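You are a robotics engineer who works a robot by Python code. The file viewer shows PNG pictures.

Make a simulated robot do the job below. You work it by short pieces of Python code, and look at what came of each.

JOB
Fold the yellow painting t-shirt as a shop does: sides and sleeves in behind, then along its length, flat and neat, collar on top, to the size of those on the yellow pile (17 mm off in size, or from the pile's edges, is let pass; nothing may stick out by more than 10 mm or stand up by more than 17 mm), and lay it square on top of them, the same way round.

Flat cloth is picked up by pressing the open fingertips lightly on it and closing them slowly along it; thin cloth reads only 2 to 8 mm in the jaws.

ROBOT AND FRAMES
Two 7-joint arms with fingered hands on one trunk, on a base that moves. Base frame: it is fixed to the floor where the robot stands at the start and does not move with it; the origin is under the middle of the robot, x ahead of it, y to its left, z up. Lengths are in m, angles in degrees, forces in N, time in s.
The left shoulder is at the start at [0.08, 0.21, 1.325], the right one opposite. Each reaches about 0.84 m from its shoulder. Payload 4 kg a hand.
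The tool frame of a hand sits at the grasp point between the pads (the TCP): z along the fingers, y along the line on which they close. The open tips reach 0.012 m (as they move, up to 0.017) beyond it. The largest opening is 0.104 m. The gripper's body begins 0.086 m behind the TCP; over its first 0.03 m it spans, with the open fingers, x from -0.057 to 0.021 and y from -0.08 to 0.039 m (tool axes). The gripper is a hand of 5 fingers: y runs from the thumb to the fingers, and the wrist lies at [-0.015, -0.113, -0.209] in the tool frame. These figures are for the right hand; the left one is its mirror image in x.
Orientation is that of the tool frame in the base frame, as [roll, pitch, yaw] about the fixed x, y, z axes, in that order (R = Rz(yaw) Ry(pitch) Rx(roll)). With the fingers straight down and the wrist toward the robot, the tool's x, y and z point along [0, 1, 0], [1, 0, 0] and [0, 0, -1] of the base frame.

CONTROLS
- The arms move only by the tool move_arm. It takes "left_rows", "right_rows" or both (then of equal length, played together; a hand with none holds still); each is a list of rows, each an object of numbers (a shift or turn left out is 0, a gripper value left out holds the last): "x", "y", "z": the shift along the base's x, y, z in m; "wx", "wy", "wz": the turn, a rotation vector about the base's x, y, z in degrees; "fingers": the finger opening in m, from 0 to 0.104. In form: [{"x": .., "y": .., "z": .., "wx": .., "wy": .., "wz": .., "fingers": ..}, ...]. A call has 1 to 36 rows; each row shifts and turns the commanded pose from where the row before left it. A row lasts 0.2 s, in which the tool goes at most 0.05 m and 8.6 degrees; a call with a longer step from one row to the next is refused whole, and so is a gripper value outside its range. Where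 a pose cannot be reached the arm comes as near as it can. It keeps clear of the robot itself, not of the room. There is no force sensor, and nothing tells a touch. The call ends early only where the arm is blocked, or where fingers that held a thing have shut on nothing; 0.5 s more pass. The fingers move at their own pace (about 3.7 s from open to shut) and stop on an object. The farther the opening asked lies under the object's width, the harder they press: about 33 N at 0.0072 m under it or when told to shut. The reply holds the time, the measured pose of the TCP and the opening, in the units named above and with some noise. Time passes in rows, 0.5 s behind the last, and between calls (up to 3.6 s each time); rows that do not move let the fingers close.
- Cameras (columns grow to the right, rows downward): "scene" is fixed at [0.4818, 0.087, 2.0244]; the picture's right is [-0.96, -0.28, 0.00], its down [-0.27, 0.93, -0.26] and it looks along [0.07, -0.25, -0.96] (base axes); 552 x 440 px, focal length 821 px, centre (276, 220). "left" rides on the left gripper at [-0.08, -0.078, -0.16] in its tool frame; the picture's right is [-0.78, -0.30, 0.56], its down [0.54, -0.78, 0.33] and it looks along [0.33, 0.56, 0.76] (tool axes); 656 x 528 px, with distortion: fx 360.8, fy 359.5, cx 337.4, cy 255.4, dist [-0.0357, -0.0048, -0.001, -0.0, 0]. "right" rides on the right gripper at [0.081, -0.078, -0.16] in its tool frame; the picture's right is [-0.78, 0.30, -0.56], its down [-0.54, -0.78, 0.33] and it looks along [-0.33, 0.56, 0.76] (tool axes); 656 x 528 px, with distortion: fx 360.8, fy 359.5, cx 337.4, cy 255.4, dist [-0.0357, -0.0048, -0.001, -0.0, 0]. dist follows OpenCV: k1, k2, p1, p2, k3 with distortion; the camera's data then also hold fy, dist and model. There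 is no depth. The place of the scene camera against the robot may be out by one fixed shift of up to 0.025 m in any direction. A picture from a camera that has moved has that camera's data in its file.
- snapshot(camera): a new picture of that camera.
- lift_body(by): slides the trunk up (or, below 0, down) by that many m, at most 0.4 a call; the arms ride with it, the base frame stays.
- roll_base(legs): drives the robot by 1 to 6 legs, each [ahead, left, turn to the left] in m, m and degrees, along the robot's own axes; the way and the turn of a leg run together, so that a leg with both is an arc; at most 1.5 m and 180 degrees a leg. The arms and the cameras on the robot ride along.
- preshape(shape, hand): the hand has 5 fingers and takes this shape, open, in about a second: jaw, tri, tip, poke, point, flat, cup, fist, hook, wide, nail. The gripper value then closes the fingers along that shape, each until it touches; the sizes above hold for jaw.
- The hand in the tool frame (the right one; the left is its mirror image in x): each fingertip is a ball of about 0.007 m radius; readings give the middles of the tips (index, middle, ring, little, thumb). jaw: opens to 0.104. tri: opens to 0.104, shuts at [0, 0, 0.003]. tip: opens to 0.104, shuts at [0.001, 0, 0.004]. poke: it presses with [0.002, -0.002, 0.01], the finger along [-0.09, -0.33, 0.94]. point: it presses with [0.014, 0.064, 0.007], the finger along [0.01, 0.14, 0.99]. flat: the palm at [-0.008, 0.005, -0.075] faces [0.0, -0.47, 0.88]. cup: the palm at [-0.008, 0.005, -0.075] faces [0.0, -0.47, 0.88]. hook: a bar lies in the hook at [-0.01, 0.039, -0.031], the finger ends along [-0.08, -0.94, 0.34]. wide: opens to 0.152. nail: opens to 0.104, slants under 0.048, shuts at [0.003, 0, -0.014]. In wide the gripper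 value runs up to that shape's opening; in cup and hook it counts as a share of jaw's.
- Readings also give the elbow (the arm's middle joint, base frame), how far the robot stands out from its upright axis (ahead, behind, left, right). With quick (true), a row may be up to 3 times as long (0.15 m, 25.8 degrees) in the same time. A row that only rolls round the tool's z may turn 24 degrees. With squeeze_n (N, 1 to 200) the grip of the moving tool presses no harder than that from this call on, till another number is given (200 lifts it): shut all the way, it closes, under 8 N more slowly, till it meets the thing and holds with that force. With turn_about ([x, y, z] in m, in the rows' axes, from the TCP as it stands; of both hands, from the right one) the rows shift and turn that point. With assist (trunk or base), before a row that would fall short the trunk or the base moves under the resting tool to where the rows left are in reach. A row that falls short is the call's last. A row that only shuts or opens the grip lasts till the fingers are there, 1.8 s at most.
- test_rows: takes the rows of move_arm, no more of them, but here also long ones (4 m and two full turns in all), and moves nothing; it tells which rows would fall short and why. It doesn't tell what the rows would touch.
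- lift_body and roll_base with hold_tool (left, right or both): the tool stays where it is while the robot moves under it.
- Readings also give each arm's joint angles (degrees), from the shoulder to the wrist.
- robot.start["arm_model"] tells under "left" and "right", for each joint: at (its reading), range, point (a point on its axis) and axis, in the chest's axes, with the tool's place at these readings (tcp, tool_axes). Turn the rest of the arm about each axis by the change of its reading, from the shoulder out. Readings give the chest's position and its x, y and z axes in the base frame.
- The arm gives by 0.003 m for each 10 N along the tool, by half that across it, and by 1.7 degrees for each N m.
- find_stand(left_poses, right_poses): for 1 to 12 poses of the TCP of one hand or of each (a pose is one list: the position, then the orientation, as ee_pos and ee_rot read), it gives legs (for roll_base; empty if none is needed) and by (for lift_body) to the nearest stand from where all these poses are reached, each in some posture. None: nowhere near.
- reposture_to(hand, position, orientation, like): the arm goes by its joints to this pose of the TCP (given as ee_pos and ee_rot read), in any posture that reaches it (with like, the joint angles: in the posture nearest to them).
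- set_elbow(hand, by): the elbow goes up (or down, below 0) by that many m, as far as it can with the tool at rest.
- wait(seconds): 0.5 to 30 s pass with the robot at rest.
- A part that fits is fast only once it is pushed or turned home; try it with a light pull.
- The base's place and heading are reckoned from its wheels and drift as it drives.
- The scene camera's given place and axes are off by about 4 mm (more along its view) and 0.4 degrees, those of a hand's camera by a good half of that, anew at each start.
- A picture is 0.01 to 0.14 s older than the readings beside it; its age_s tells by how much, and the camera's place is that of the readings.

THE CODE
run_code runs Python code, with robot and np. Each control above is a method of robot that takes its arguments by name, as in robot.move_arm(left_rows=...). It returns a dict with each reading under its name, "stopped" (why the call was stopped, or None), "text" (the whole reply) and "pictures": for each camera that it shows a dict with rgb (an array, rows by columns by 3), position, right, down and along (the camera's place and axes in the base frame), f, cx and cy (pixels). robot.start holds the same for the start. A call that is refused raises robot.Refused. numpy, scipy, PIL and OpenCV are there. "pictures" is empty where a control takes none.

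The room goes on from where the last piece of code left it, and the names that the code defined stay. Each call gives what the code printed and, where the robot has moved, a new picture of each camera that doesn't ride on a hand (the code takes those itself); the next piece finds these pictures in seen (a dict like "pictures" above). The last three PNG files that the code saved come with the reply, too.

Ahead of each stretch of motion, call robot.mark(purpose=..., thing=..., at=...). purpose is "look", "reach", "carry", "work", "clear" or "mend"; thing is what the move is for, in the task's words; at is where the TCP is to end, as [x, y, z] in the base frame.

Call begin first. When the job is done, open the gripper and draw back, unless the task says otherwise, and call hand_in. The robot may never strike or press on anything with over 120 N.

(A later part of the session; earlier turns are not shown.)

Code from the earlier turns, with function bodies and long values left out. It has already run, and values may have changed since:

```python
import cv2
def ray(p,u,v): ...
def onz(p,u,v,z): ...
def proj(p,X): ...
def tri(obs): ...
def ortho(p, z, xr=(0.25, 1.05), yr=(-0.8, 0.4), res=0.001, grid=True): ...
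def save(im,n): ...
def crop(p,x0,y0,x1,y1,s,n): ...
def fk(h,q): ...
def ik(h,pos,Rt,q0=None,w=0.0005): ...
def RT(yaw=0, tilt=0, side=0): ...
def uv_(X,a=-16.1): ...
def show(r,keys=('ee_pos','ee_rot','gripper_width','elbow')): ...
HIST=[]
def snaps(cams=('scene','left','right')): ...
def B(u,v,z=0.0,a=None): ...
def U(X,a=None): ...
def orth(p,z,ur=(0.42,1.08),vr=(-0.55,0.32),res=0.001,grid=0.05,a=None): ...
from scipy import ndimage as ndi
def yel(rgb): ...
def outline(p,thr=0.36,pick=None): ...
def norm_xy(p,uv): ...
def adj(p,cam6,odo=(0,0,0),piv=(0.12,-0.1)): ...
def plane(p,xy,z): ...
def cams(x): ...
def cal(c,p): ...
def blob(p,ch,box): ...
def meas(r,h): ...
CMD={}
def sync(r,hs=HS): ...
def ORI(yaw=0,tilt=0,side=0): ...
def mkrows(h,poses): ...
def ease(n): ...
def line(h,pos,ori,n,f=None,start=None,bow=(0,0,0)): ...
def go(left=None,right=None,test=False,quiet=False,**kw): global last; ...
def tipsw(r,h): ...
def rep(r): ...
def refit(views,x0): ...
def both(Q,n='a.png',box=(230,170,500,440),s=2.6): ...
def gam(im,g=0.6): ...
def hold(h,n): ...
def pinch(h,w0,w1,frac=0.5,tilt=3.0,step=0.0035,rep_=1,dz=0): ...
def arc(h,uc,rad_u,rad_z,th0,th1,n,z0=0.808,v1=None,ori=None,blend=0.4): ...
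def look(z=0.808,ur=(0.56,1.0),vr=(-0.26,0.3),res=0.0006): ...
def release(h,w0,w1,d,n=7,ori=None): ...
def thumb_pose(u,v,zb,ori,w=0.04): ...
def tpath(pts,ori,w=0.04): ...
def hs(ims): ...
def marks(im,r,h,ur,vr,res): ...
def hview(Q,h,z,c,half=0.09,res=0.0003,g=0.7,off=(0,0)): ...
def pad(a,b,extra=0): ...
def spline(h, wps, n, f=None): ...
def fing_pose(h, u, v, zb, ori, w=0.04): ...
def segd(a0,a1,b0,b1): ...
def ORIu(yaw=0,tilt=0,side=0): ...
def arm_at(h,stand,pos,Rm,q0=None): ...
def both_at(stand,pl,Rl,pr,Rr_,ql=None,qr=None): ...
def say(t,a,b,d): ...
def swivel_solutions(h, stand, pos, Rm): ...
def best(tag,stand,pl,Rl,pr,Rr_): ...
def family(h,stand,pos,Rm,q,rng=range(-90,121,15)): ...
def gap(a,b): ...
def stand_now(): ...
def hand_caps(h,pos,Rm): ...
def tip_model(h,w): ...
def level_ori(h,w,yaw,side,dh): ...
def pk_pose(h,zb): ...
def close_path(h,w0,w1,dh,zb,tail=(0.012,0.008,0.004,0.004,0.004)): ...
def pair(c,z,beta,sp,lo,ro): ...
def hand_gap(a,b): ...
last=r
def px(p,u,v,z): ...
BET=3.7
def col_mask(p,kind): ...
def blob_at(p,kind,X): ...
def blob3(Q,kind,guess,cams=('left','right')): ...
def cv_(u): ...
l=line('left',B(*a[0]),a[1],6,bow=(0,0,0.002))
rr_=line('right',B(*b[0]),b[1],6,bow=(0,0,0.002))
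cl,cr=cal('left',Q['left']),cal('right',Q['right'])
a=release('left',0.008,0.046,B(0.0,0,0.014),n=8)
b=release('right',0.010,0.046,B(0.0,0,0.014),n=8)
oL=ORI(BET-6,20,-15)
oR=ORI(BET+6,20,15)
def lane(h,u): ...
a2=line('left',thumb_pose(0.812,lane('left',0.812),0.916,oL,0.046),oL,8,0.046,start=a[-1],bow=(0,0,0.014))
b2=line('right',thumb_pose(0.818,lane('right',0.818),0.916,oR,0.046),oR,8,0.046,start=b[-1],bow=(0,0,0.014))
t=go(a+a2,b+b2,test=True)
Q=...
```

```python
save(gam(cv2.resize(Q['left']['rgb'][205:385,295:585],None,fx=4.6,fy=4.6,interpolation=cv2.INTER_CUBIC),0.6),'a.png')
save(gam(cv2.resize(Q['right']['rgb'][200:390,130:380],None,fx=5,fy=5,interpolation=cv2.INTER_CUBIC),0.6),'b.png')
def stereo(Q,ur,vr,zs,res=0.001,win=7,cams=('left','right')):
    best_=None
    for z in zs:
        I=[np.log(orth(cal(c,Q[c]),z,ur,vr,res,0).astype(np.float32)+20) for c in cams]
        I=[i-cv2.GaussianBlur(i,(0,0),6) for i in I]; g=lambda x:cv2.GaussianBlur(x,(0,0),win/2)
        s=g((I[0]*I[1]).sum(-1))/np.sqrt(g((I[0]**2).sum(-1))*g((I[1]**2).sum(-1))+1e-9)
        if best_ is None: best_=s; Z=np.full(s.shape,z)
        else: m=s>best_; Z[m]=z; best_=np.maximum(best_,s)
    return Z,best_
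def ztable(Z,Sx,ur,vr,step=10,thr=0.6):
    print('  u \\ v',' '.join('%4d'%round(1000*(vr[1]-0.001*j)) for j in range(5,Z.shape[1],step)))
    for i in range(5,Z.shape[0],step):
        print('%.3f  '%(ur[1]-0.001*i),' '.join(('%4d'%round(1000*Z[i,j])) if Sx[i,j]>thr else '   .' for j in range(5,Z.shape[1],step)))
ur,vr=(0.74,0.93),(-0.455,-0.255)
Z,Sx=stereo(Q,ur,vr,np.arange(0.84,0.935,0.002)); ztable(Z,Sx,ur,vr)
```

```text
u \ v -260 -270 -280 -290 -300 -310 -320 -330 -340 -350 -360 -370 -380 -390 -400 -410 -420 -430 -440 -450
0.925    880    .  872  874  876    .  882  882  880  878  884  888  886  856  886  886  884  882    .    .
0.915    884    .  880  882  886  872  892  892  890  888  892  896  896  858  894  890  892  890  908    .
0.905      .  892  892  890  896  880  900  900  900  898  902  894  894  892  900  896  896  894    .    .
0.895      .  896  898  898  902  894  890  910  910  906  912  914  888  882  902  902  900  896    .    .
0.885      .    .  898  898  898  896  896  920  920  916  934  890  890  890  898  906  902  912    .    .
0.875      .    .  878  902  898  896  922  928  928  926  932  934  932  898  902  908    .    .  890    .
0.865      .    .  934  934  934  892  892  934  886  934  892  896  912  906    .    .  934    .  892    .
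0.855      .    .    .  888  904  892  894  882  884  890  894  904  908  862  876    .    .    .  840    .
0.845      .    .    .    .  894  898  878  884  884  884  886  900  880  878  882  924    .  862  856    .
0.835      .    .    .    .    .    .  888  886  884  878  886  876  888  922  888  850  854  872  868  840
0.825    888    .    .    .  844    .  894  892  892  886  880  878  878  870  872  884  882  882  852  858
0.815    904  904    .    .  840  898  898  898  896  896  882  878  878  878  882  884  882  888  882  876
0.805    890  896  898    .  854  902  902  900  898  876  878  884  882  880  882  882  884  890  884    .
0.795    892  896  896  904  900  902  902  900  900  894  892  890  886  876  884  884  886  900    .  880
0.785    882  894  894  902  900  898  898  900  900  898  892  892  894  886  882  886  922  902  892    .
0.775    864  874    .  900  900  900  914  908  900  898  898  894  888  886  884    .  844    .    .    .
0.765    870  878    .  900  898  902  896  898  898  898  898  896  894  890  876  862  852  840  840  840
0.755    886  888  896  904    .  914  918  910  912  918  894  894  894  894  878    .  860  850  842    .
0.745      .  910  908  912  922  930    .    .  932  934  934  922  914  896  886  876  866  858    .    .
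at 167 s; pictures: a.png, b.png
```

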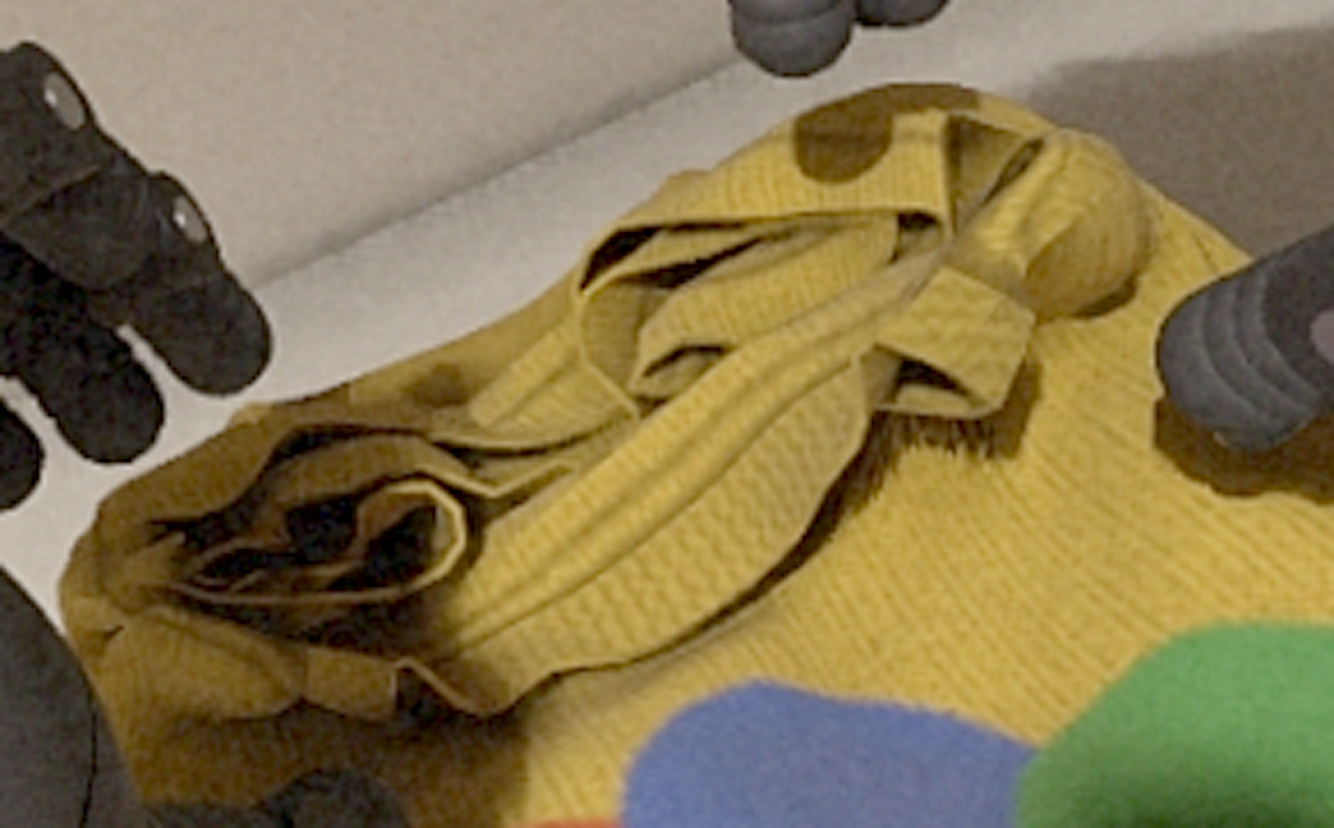

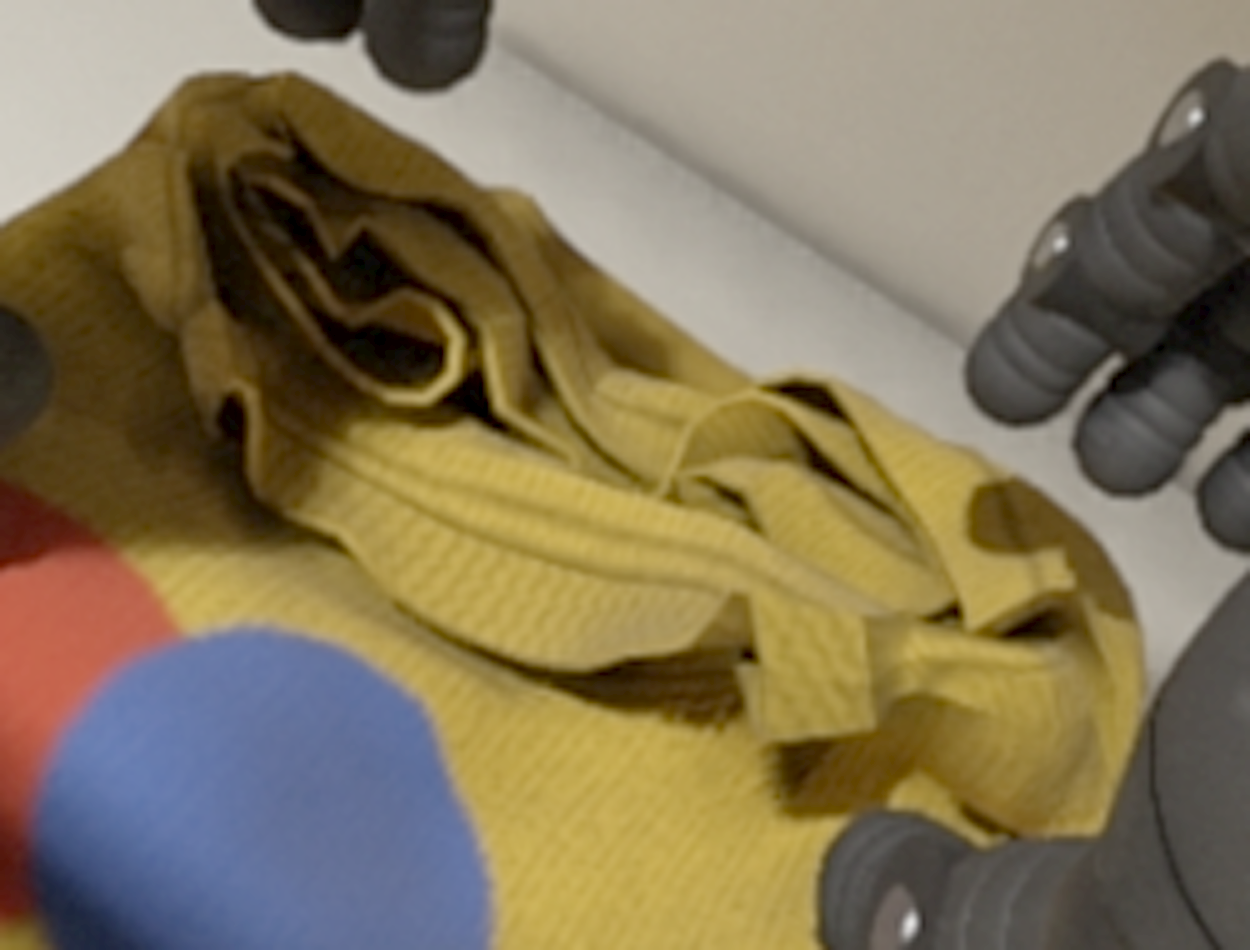

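```python
robot.mark(purpose='work',thing='curled collar end of the t-shirt',at=B(0.985,-0.28,0.91).tolist())
us=np.r_[0.815,0.821,np.linspace(0.829,0.958,15),0.963,0.958]
def stroke(h,o,zt):
    out=[]
    for i,u in enumerate(us):
        z=np.interp(u,[0.815,0.821,0.829,0.85,0.88,0.91,0.958],zt)
        if i==len(us)-2: z=0.880
        if i==len(us)-1: z=0.905
        sp=np.interp(u,[0.83,0.95],[0.052,0.064]); v=cv_(u)[1]-0.003+(sp if h=='left' else -sp)
        uu=u+(0.005 if h=='right' else 0); w=0.046
        out.append((thumb_pose(uu,v,z,o,w),o,None))
    return out
l=stroke('left',oL,[0.905,0.895,0.890,0.884,0.879,0.874,0.868]); rr_=stroke('right',oR,[0.903,0.890,0.885,0.881,0.878,0.874,0.868])
t=go(l,rr_,test=True)
def look2(z=0.875,st=True):
    Q=snaps(); save(gam(np.hstack([Q['left']['rgb'],Q['right']['rgb']]),0.65),'b.png')
    save(hs([gam(orth(cal(h,Q[h]),z,(0.70,1.0),(-0.48,-0.23),0.0005,0.02),0.65) for h in ('left','right','scene')]),'c.png'); return Q
if 'every row' in t['text']:
    r=go(l,rr_); print(last['left_joint angles'],last['right_joint angles'])
    Q=look2()
```

```text
every row is in reach
left fingertips at the last pose, as now bent (base frame): [[0.919, -0.517, 0.934], [0.925, -0.501, 0.93], [0.93, -0.486, 0.93], [0.934, -0.468, 0.937], [0.865, -0.496, 0.912]]
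right fingertips at the last pose, as now bent (base frame): [[0.899, -0.619, 0.934], [0.899, -0.636, 0.93], [0.899, -0.653, 0.928], [0.897, -0.671, 0.937], [0.842, -0.623, 0.912]]
stopped None t 171.0 out [0.79, 0.27, 0.3, 0.35] chest z 1.2995
  left uvz [ 0.9844 -0.2826  0.9254] err mm [-1.   2.1  0.3] rot err [0.1 0.1 0.2] w 0.0439 elb [0.64 0.04 1.13]
     tips [[-0.0062, 0.0299, 0.0042], [0.0101, 0.0301, 0.0033], [0.0274, 0.031, 0.0002], [0.0427, 0.0334, -0.0124], [0.0, -0.0315, 0.0034]] low [0.9262 0.9232 0.9221 0.9307 0.9046]
  right uvz [ 0.99   -0.4075  0.9256] err mm [-0.1  1.1  0.5] rot err [-0.2 -0.1 -0. ] w 0.0447 elb [ 0.53 -0.46  1.09]
     tips [[0.0057, 0.0298, 0.0034], [-0.0114, 0.0298, 0.0043], [-0.0281, 0.0298, 0.001], [-0.0434, 0.0321, -0.0114], [-0.0002, -0.0305, 0.0028]] low [0.9271 0.9222 0.9212 0.9295 0.9055]
[-0.8, 56.5, -73.2, 45.2, -0.3, -38.4, 85.8] [16.8, 48.2, -23.4, 38.3, 64.2, -40.4, -41.9]
at 171 s; pictures: scene, b.png, c.png
```

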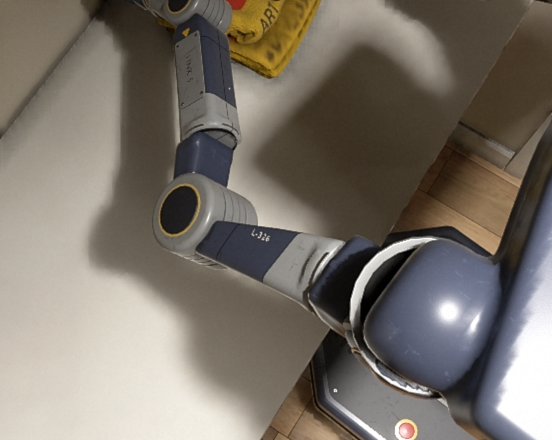

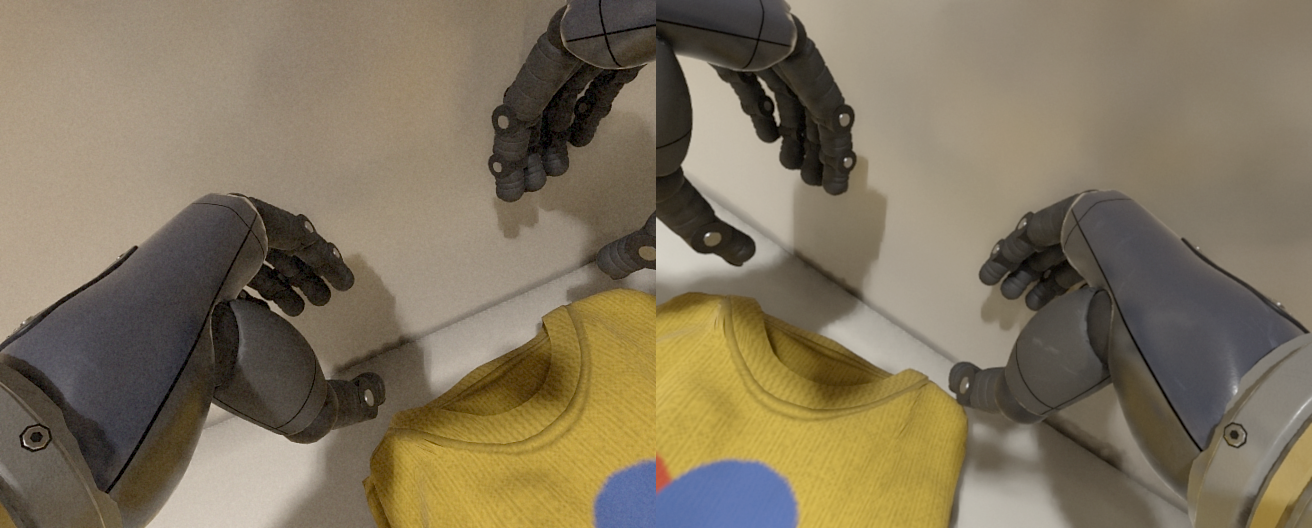

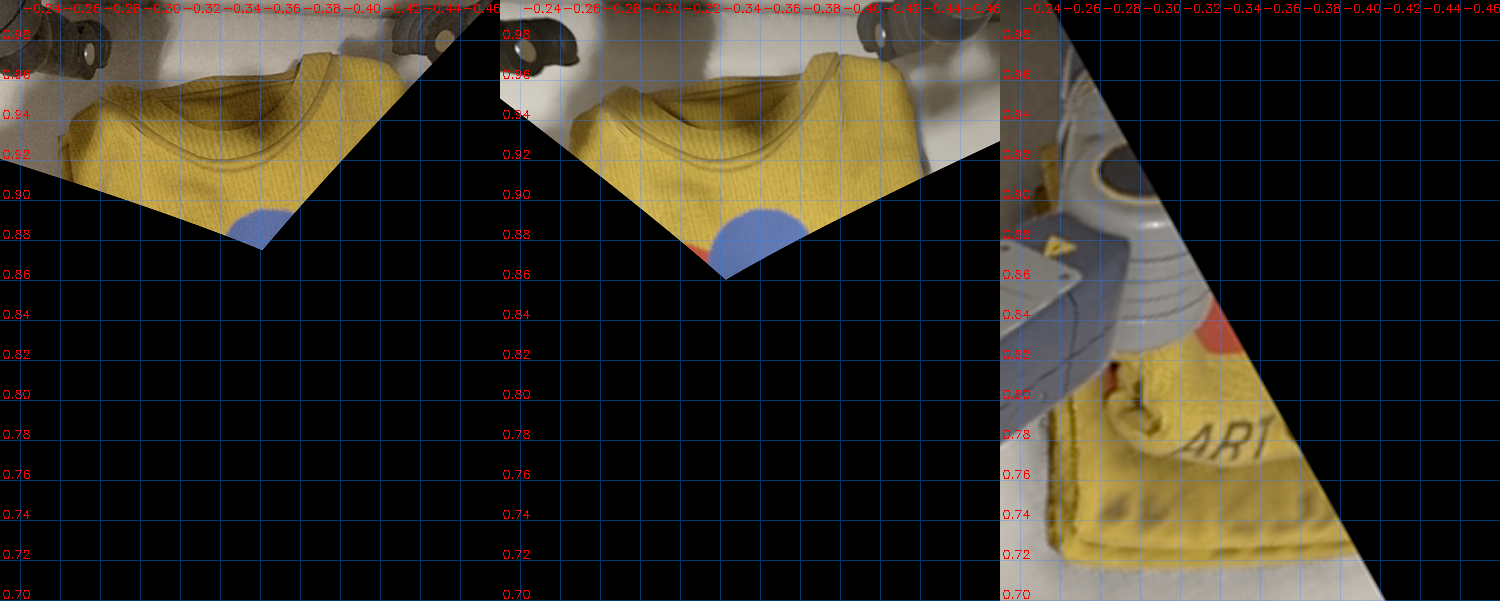

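```python
Q=look2(0.875)
save(cv2.resize(Q['scene']['rgb'],None,fx=2,fy=2,interpolation=cv2.INTER_CUBIC),'a.png')
print({h:U(CMD[h][0]).round(4) for h in CMD})
for h in ('left','right'): print(h,U(Q[h]['position']).round(3))
```

```text
{'left': array([ 0.9854, -0.2847,  0.9251]), 'right': array([ 0.9901, -0.4086,  0.9251])}
left [ 0.851 -0.316  1.063]
right [ 0.853 -0.393  1.063]
at 171 s; pictures: b.png, c.png, a.png
```

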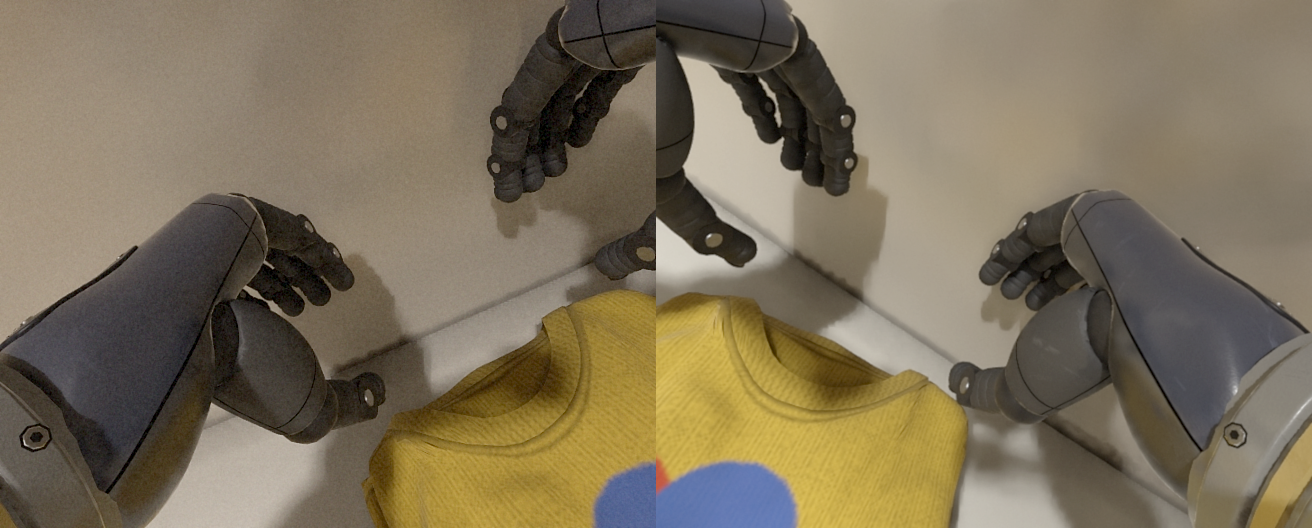

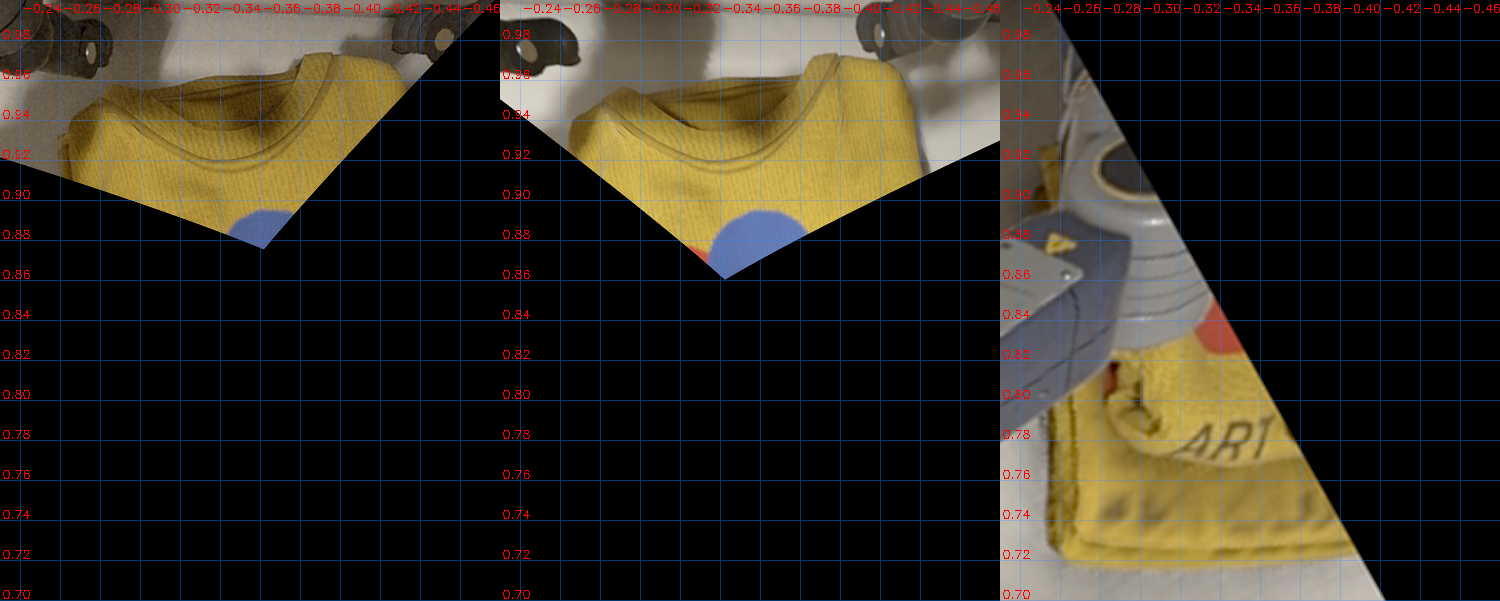

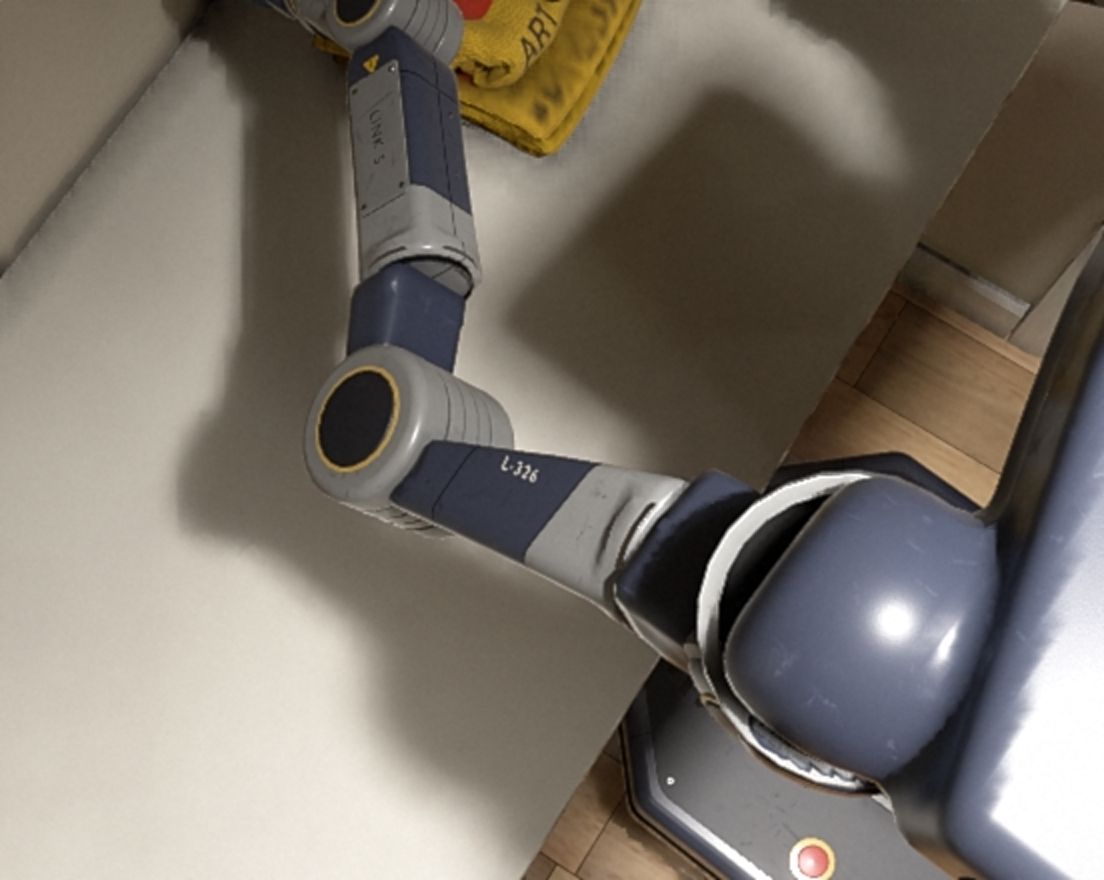

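```python
oL=ORI(BET-6,12,-15); oR=ORI(BET+6,12,15)
L=line('left',B(0.765,-0.298,0.955),oL,10,0.05,bow=(0,0,0.025))
Rr=line('right',B(0.772,-0.422,0.955),oR,10,0.05,bow=(0,0,0.025))
print(min(hand_gap(a,b) for a,b in zip(L,Rr)))
t=go(L,Rr,test=True)
```

```text
0.029883905693409513
every row is in reach
left fingertips at the last pose, as now bent (base frame): [[0.702, -0.479, 0.96], [0.707, -0.464, 0.955], [0.713, -0.448, 0.955], [0.718, -0.43, 0.963], [0.646, -0.457, 0.946]]
right fingertips at the last pose, as now bent (base frame): [[0.684, -0.582, 0.96], [0.684, -0.599, 0.955], [0.683, -0.616, 0.954], [0.682, -0.634, 0.963], [0.625, -0.585, 0.946]]
at 171 s; pictures: scene
```

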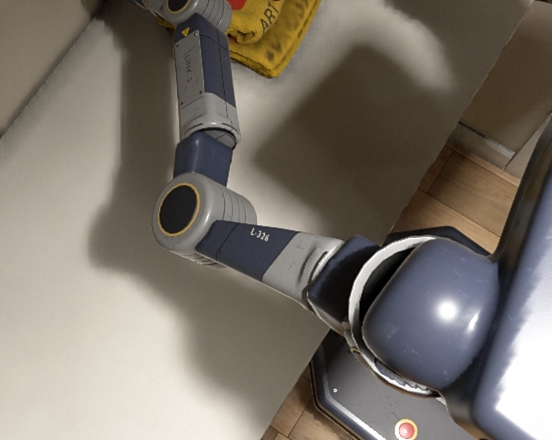

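```python
robot.mark(purpose="reach",thing="fold end of the yellow t-shirt",at=[float(x) for x in B(0.772,-0.422,0.955)])
r=go(L,Rr)
Q=look2(0.88)
save(cv2.resize(Q['scene']['rgb'][0:130,120:380],None,fx=5,fy=5,interpolation=cv2.INTER_CUBIC),'a.png')
```

```text
stopped None t 173.8 out [0.58, 0.27, 0.32, 0.38] chest z 1.2999
  left uvz [ 0.7636 -0.2963  0.9556] err mm [-1.4  1.7  0.6] rot err [-0.2 -0.1 -0.1] w 0.0486 elb [0.6  0.08 1.08]
     tips [[-0.0063, 0.0325, 0.0038], [0.0103, 0.032, 0.004], [0.0282, 0.0325, 0.0008], [0.0428, 0.0334, -0.0122], [0.0001, -0.033, 0.0038]] low [0.9535 0.9489 0.9475 0.9562 0.938 ]
  right uvz [ 0.7721 -0.4208  0.9556] err mm [0.1 1.2 0.6] rot err [-0.1 -0.3 -0.2] w 0.0481 elb [ 0.37 -0.42  1.01]
     tips [[0.0063, 0.0322, 0.0039], [-0.0108, 0.0316, 0.0036], [-0.0275, 0.0328, 0.0006], [-0.0432, 0.0337, -0.0117], [0.0002, -0.0324, 0.003]] low [0.9534 0.9492 0.9481 0.9559 0.9389]
at 174 s; pictures: scene, b.png, c.png, a.png
```

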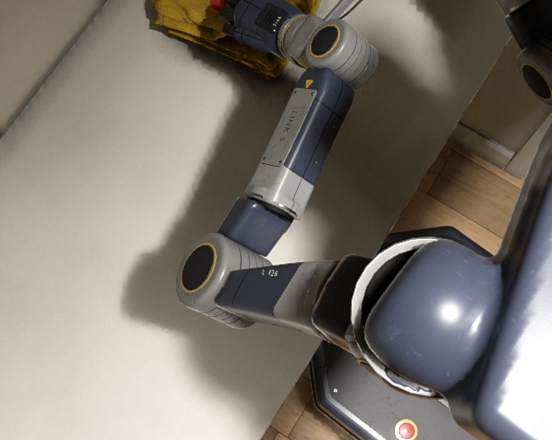

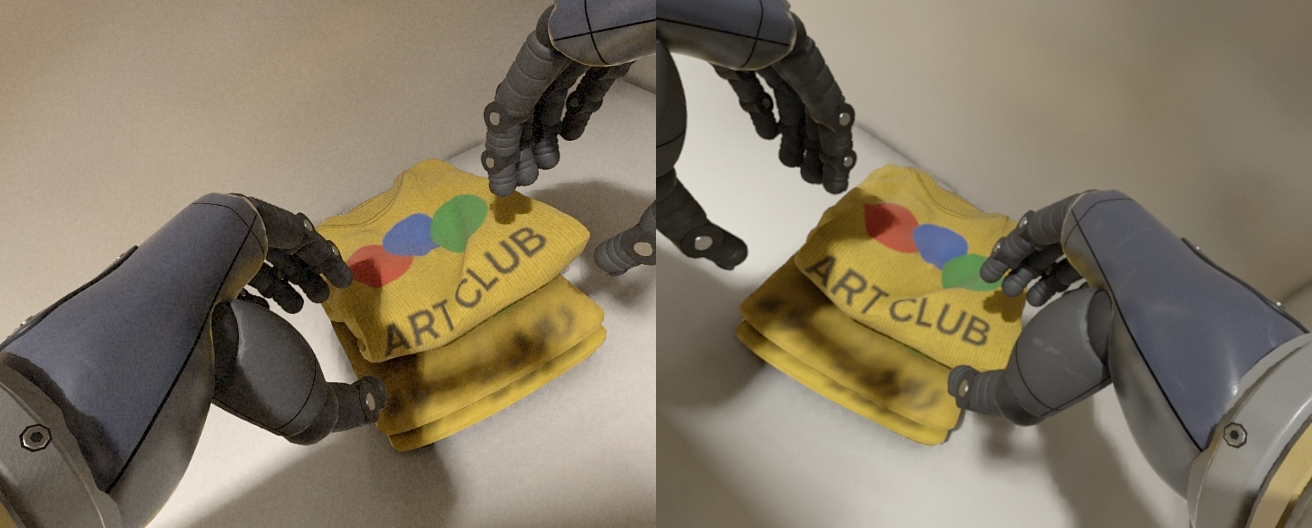

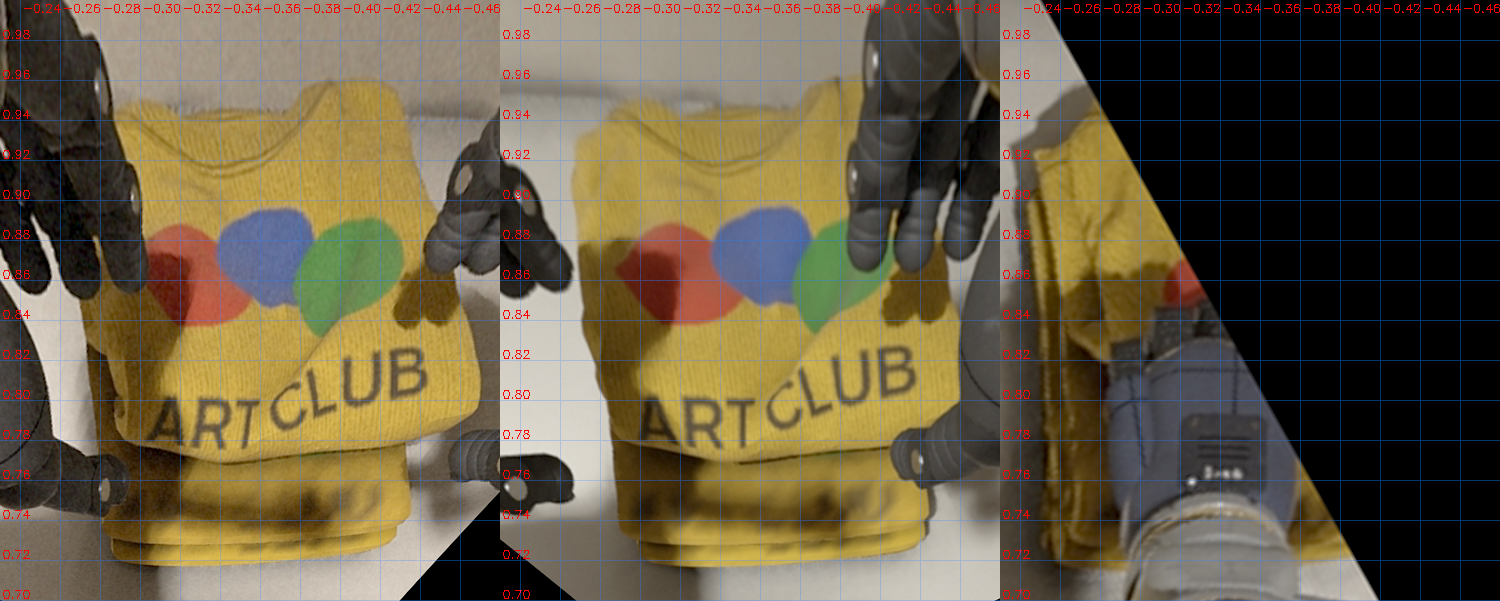

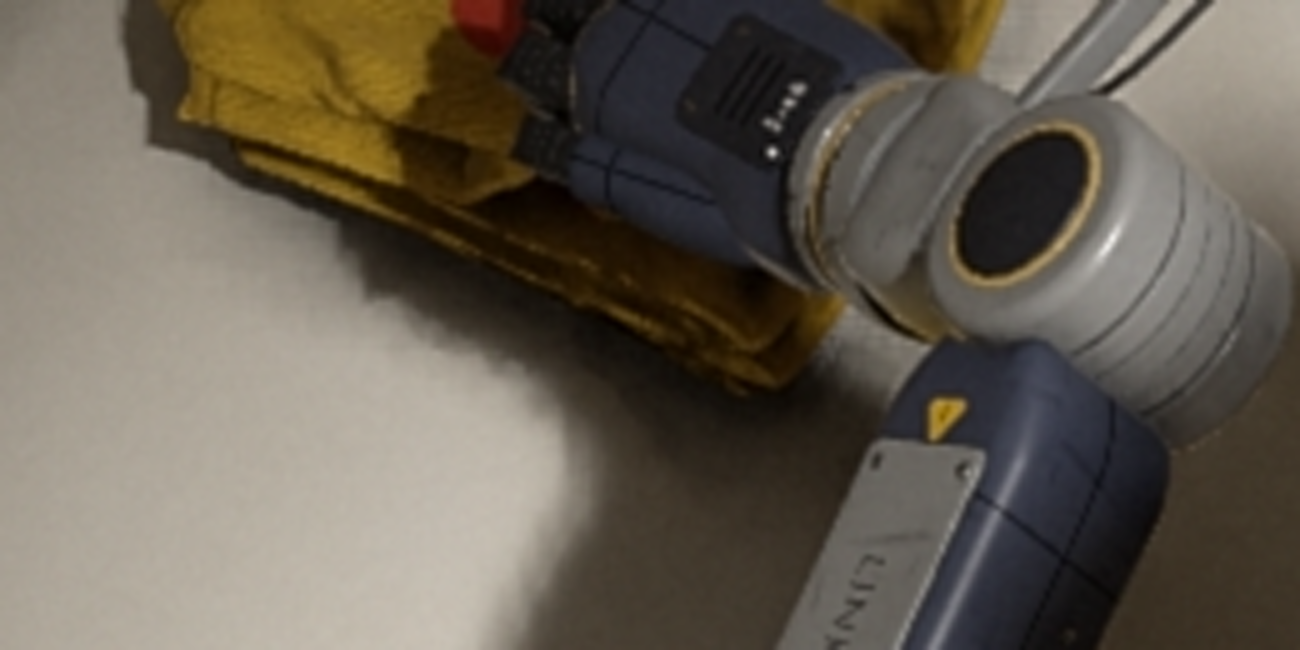

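```python
def avg(n=4,cams=('left','right')):
    Qs=[snaps(cams) for _ in range(n)]
    out={}
    for c in cams:
        p=dict(Qs[-1][c]); p['rgb']=np.mean([q[c]['rgb'].astype(np.float32) for q in Qs],0).round().astype(np.uint8); out[c]=p
    return out
QA=avg(6)
a=QA['left']['rgb'][140:470,290:630]; b=QA['right']['rgb'][140:470,60:400]
save(gam(cv2.resize(a,None,fx=3.5,fy=3.5,interpolation=cv2.INTER_CUBIC),0.7),'a.png')
save(gam(cv2.resize(b,None,fx=3.5,fy=3.5,interpolation=cv2.INTER_CUBIC),0.7),'b.png')
ur=(0.72,0.98); vr=(-0.47,-0.25)
Z,Sx=stereo(QA,ur,vr,np.arange(0.84,0.93,0.001)); ztable(Z,Sx,ur,vr,10,0.6)
for k,g in(('red',(0.86,-0.32,0.88)),('blue',(0.872,-0.36,0.88)),('green',(0.865,-0.40,0.88))): print(k,blob3(QA,k,g))
```

```text
u \ v -255 -265 -275 -285 -295 -305 -315 -325 -335 -345 -355 -365 -375 -385 -395 -405 -415 -425 -435 -445 -455 -465
0.975    863    .    .    .  870  871  871  853  868  866  866  865  869  873  877    .    .    .    .    .    .    .
0.965    871    .    .    .  879  878  878  879  859  875  874  873  872  880  884    .    .    .    .    .    .    .
0.955    869    .    .    .  888  874  885  868  867  882  881  882  887  890  891    .    .    .    .    .    .    .
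0.945      .  889    .    .  903  893  892  872  876  890  890  889  896  898  898    .    .    .    .    .    .    .
0.935      .  896    .    .  911  881  885  901  885  883  897  897  904  906  905    .    .    .    .    .    .    .
0.925      .  903    .    .  921  883  880  908  880  890  905  845  859  914  912    .    .    .    .    .    .    .
0.915      .    .    .    .  929    .  883  916  873  890  913  854  869  921  920    .    .    .    .    .    .  905
0.905      .    .  920    .    .    .  870  923  879  890  890  864  877  877  927    .    .    .    .    .    .  903
0.895      .    .  926    .    .  860  888  930  880  882  883  873  879  885  878    .    .    .    .    .    .    .
0.885    851  855    .    .    .    .  888  883  886  887  883  882  883  884  885    .    .    .    .    .  840    .
0.875      .    .    .  862    .    .  884  889  887  886  888  891  884  883  886    .    .    .    .    .  845  885
0.865    862    .    .    .    .    .  896  894  888  888  895  902  882  882  880    .    .    .    .  863    .    .
0.855    868  872  929  929    .    .  892  897  890  889  888  884  881  881  885    .    .    .    .  877  887    .
0.845    875  878  878    .    .    .  900  900  893  890  890  890  883  883  888  891  894  895  893  891  891    .
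0.835    887  881  882  916    .    .  903  899  898  896  892  889  885  883  895  898  897  896  901  894  891  889
0.825    914  867  866  919    .  904  902  899  900  899  895  896  887    .  895  897  897  897  894  897  894  894
0.815    851  867  855    .    .  896  903  900  900  904  874  908    .  894  897  898  897  897  895  897  900  899
0.805      .  855  855    .    .  904  910  904  913  840  881  887  891  892  894  895  896  896  896  903  903  904
0.795      .    .  856    .    .  913  913  905  895  895  888  887  888  886  887  891  894  895  896  907  907  906
0.785      .    .    .    .  850  844  904  901  897  893  887  885  886  885  873  871  876  899  900  907  906  840
0.775      .    .  901    .  871  875  854  851  850  840  844  869  869  871  873  854  881  853  914  912  855  852
0.765      .    .    .    .  853  884  854  854  840  861  860  854  858  853  854  857  857  856  855  870  881    .
0.755      .    .    .  927  856  855  855  852  852  852  851  851  851  855  855  856  858  857  846    .    .    .
0.745      .    .  851  840  844  845  854  853  850  850  851  851  854  859  857  857  854  848  843    .    .    .
0.735    887    .    .  840  847  840  862  869  840  840  840  840  840  840  840  840  841  840    .    .    .  898
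0.725      .  905    .  840  840  844    .  878  840  840  840  841  840  840  840  840  840  840  840    .    .    .
red (array([ 0.8488, -0.3301,  0.895 ]), np.float64(0.0009))
blue (array([ 0.8687, -0.362 ,  0.885 ]), np.float64(0.0001))
green (array([ 0.8466, -0.3973,  0.898 ]), np.float64(0.0023))
at 174 s; pictures: a.png, b.png
```

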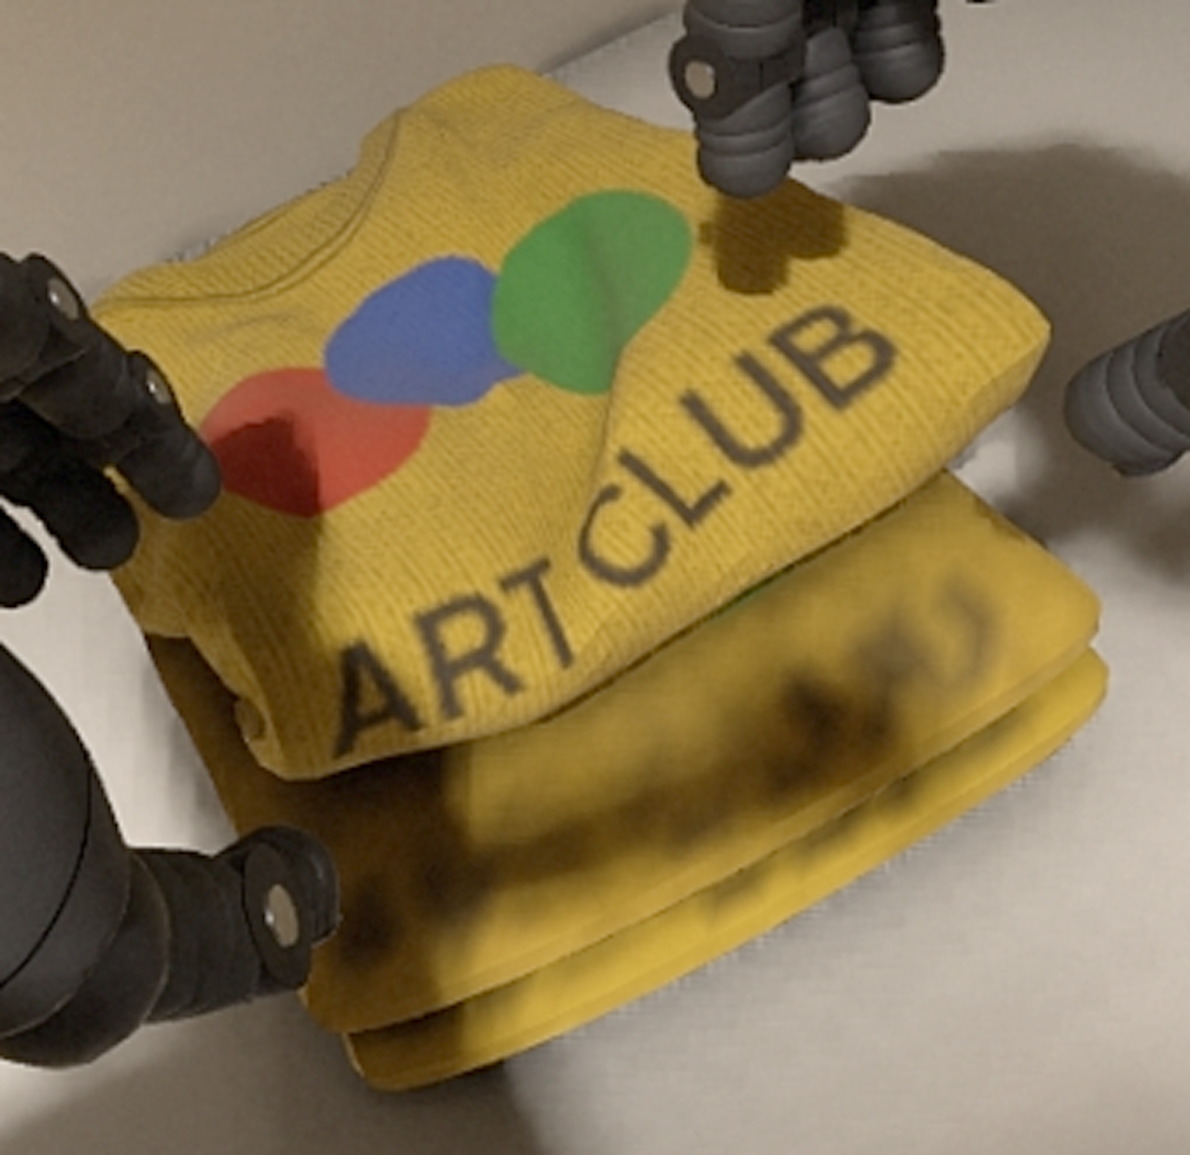

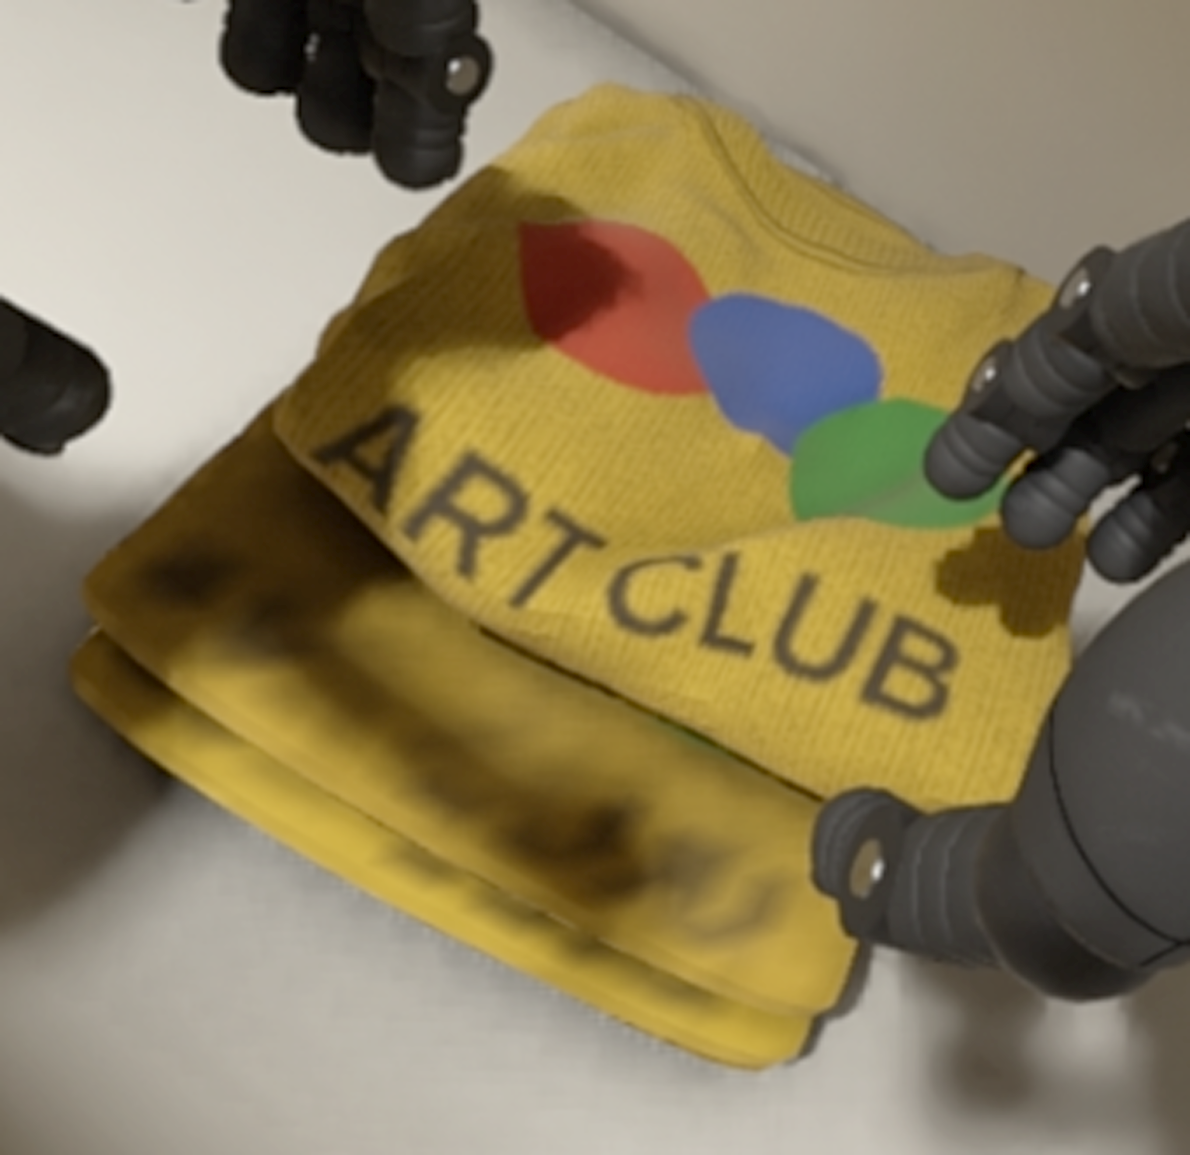

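```python
print(len(HIST))
for i,o in list(enumerate(HIST))[-30:]:
    print(i,{c:(U(o[c]['position']).round(3).tolist()) for c in o if c!='scene'},'scene' in o)
```

```text
64
34 {'left': [0.757, -0.087, 1.001], 'right': [0.628, -0.252, 1.001]} True
35 {'left': [0.758, -0.085, 0.972], 'right': [0.628, -0.252, 0.973]} False
36 {'left': [0.757, -0.068, 0.969], 'right': [0.629, -0.243, 0.969]} True
37 {'left': [0.758, -0.062, 1.007], 'right': [0.629, -0.233, 1.009]} True
38 {'left': [0.756, 0.125, 1.1], 'right': [0.624, -0.038, 1.135]} True
39 {'left': [0.757, 0.291, 0.976], 'right': [0.623, 0.13, 1.038]} True
40 {'left': [0.756, 0.308, 0.953], 'right': [0.624, 0.136, 1.013]} True
41 {'left': [0.741, 0.184, 1.032], 'right': [0.633, 0.019, 0.984]} True
42 {'left': [0.743, 0.315, 1.038], 'right': [0.633, 0.15, 0.991]} True
43 {'left': [0.769, 0.369, 1.093], 'right': [0.596, 0.271, 1.045]} True
44 {'left': [0.772, 0.319, 1.068], 'right': [0.618, 0.281, 1.079]} True
45 {'left': [0.793, 0.293, 1.014], 'right': [0.726, 0.301, 1.016]} True
46 {'left': [0.793, 0.29, 0.978], 'right': [0.725, 0.301, 0.978]} True
47 {'left': [0.791, 0.292, 0.964], 'right': [0.723, 0.306, 0.962]} True
48 {'left': [0.788, 0.277, 1.015], 'right': [0.728, 0.29, 1.014]} True
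49 {'left': [0.747, 0.153, 1.182], 'right': [0.683, 0.141, 1.182]} True
50 {'left': [0.49, -0.018, 1.232], 'right': [0.47, -0.085, 1.232]} True
51 {'left': [0.655, -0.332, 1.232], 'right': [0.658, -0.402, 1.232]} True
52 {'left': [0.812, -0.32, 1.105], 'right': [0.816, -0.384, 1.106]} True
53 {'left': [0.845, -0.322, 1.084], 'right': [0.85, -0.382, 1.085]} True
54 {'left': [0.704, -0.338, 1.074], 'right': [0.707, -0.391, 1.075]} True
55 {'left': [0.851, -0.315, 1.063], 'right': [0.853, -0.393, 1.063]} True
56 {'left': [0.851, -0.316, 1.063], 'right': [0.853, -0.393, 1.063]} True
57 {'left': [0.649, -0.328, 1.11], 'right': [0.655, -0.403, 1.11]} True
58 {'left': [0.649, -0.328, 1.11], 'right': [0.655, -0.403, 1.11]} False
59 {'left': [0.649, -0.328, 1.11], 'right': [0.655, -0.403, 1.11]} False
60 {'left': [0.649, -0.328, 1.11], 'right': [0.655, -0.403, 1.11]} False
61 {'left': [0.649, -0.328, 1.11], 'right': [0.655, -0.403, 1.11]} False
62 {'left': [0.649, -0.328, 1.11], 'right': [0.655, -0.403, 1.11]} False
63 {'left': [0.649, -0.328, 1.11], 'right': [0.655, -0.403, 1.11]} False
at 174 s; pictures: none, as the robot has not moved
```

```python
save(gam(np.vstack([np.hstack([HIST[i]['left']['rgb'],HIST[i]['right']['rgb']]) for i in (51,54)]),0.7),'a.png')
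save(hs([gam(orth(cal(h,HIST[54][h]),0.89,(0.70,1.0),(-0.48,-0.23),0.0005,0.02),0.65) for h in ('left','right','scene')]),'b.png')
ims=[]
for i in (0,53,54,55,57):
    if 'scene' in HIST[i]: ims.append(cv2.resize(HIST[i]['scene']['rgb'][0:100,130:350],None,fx=3.2,fy=3.2,interpolation=cv2.INTER_CUBIC))
ims.append(np.zeros_like(ims[0]))
save(gam(np.vstack([np.hstack(ims[0:2]),np.hstack(ims[2:4]),np.hstack(ims[4:6])]),0.7),'c.png')
```

```text
at 174 s; pictures: a.png, b.png, c.png
```

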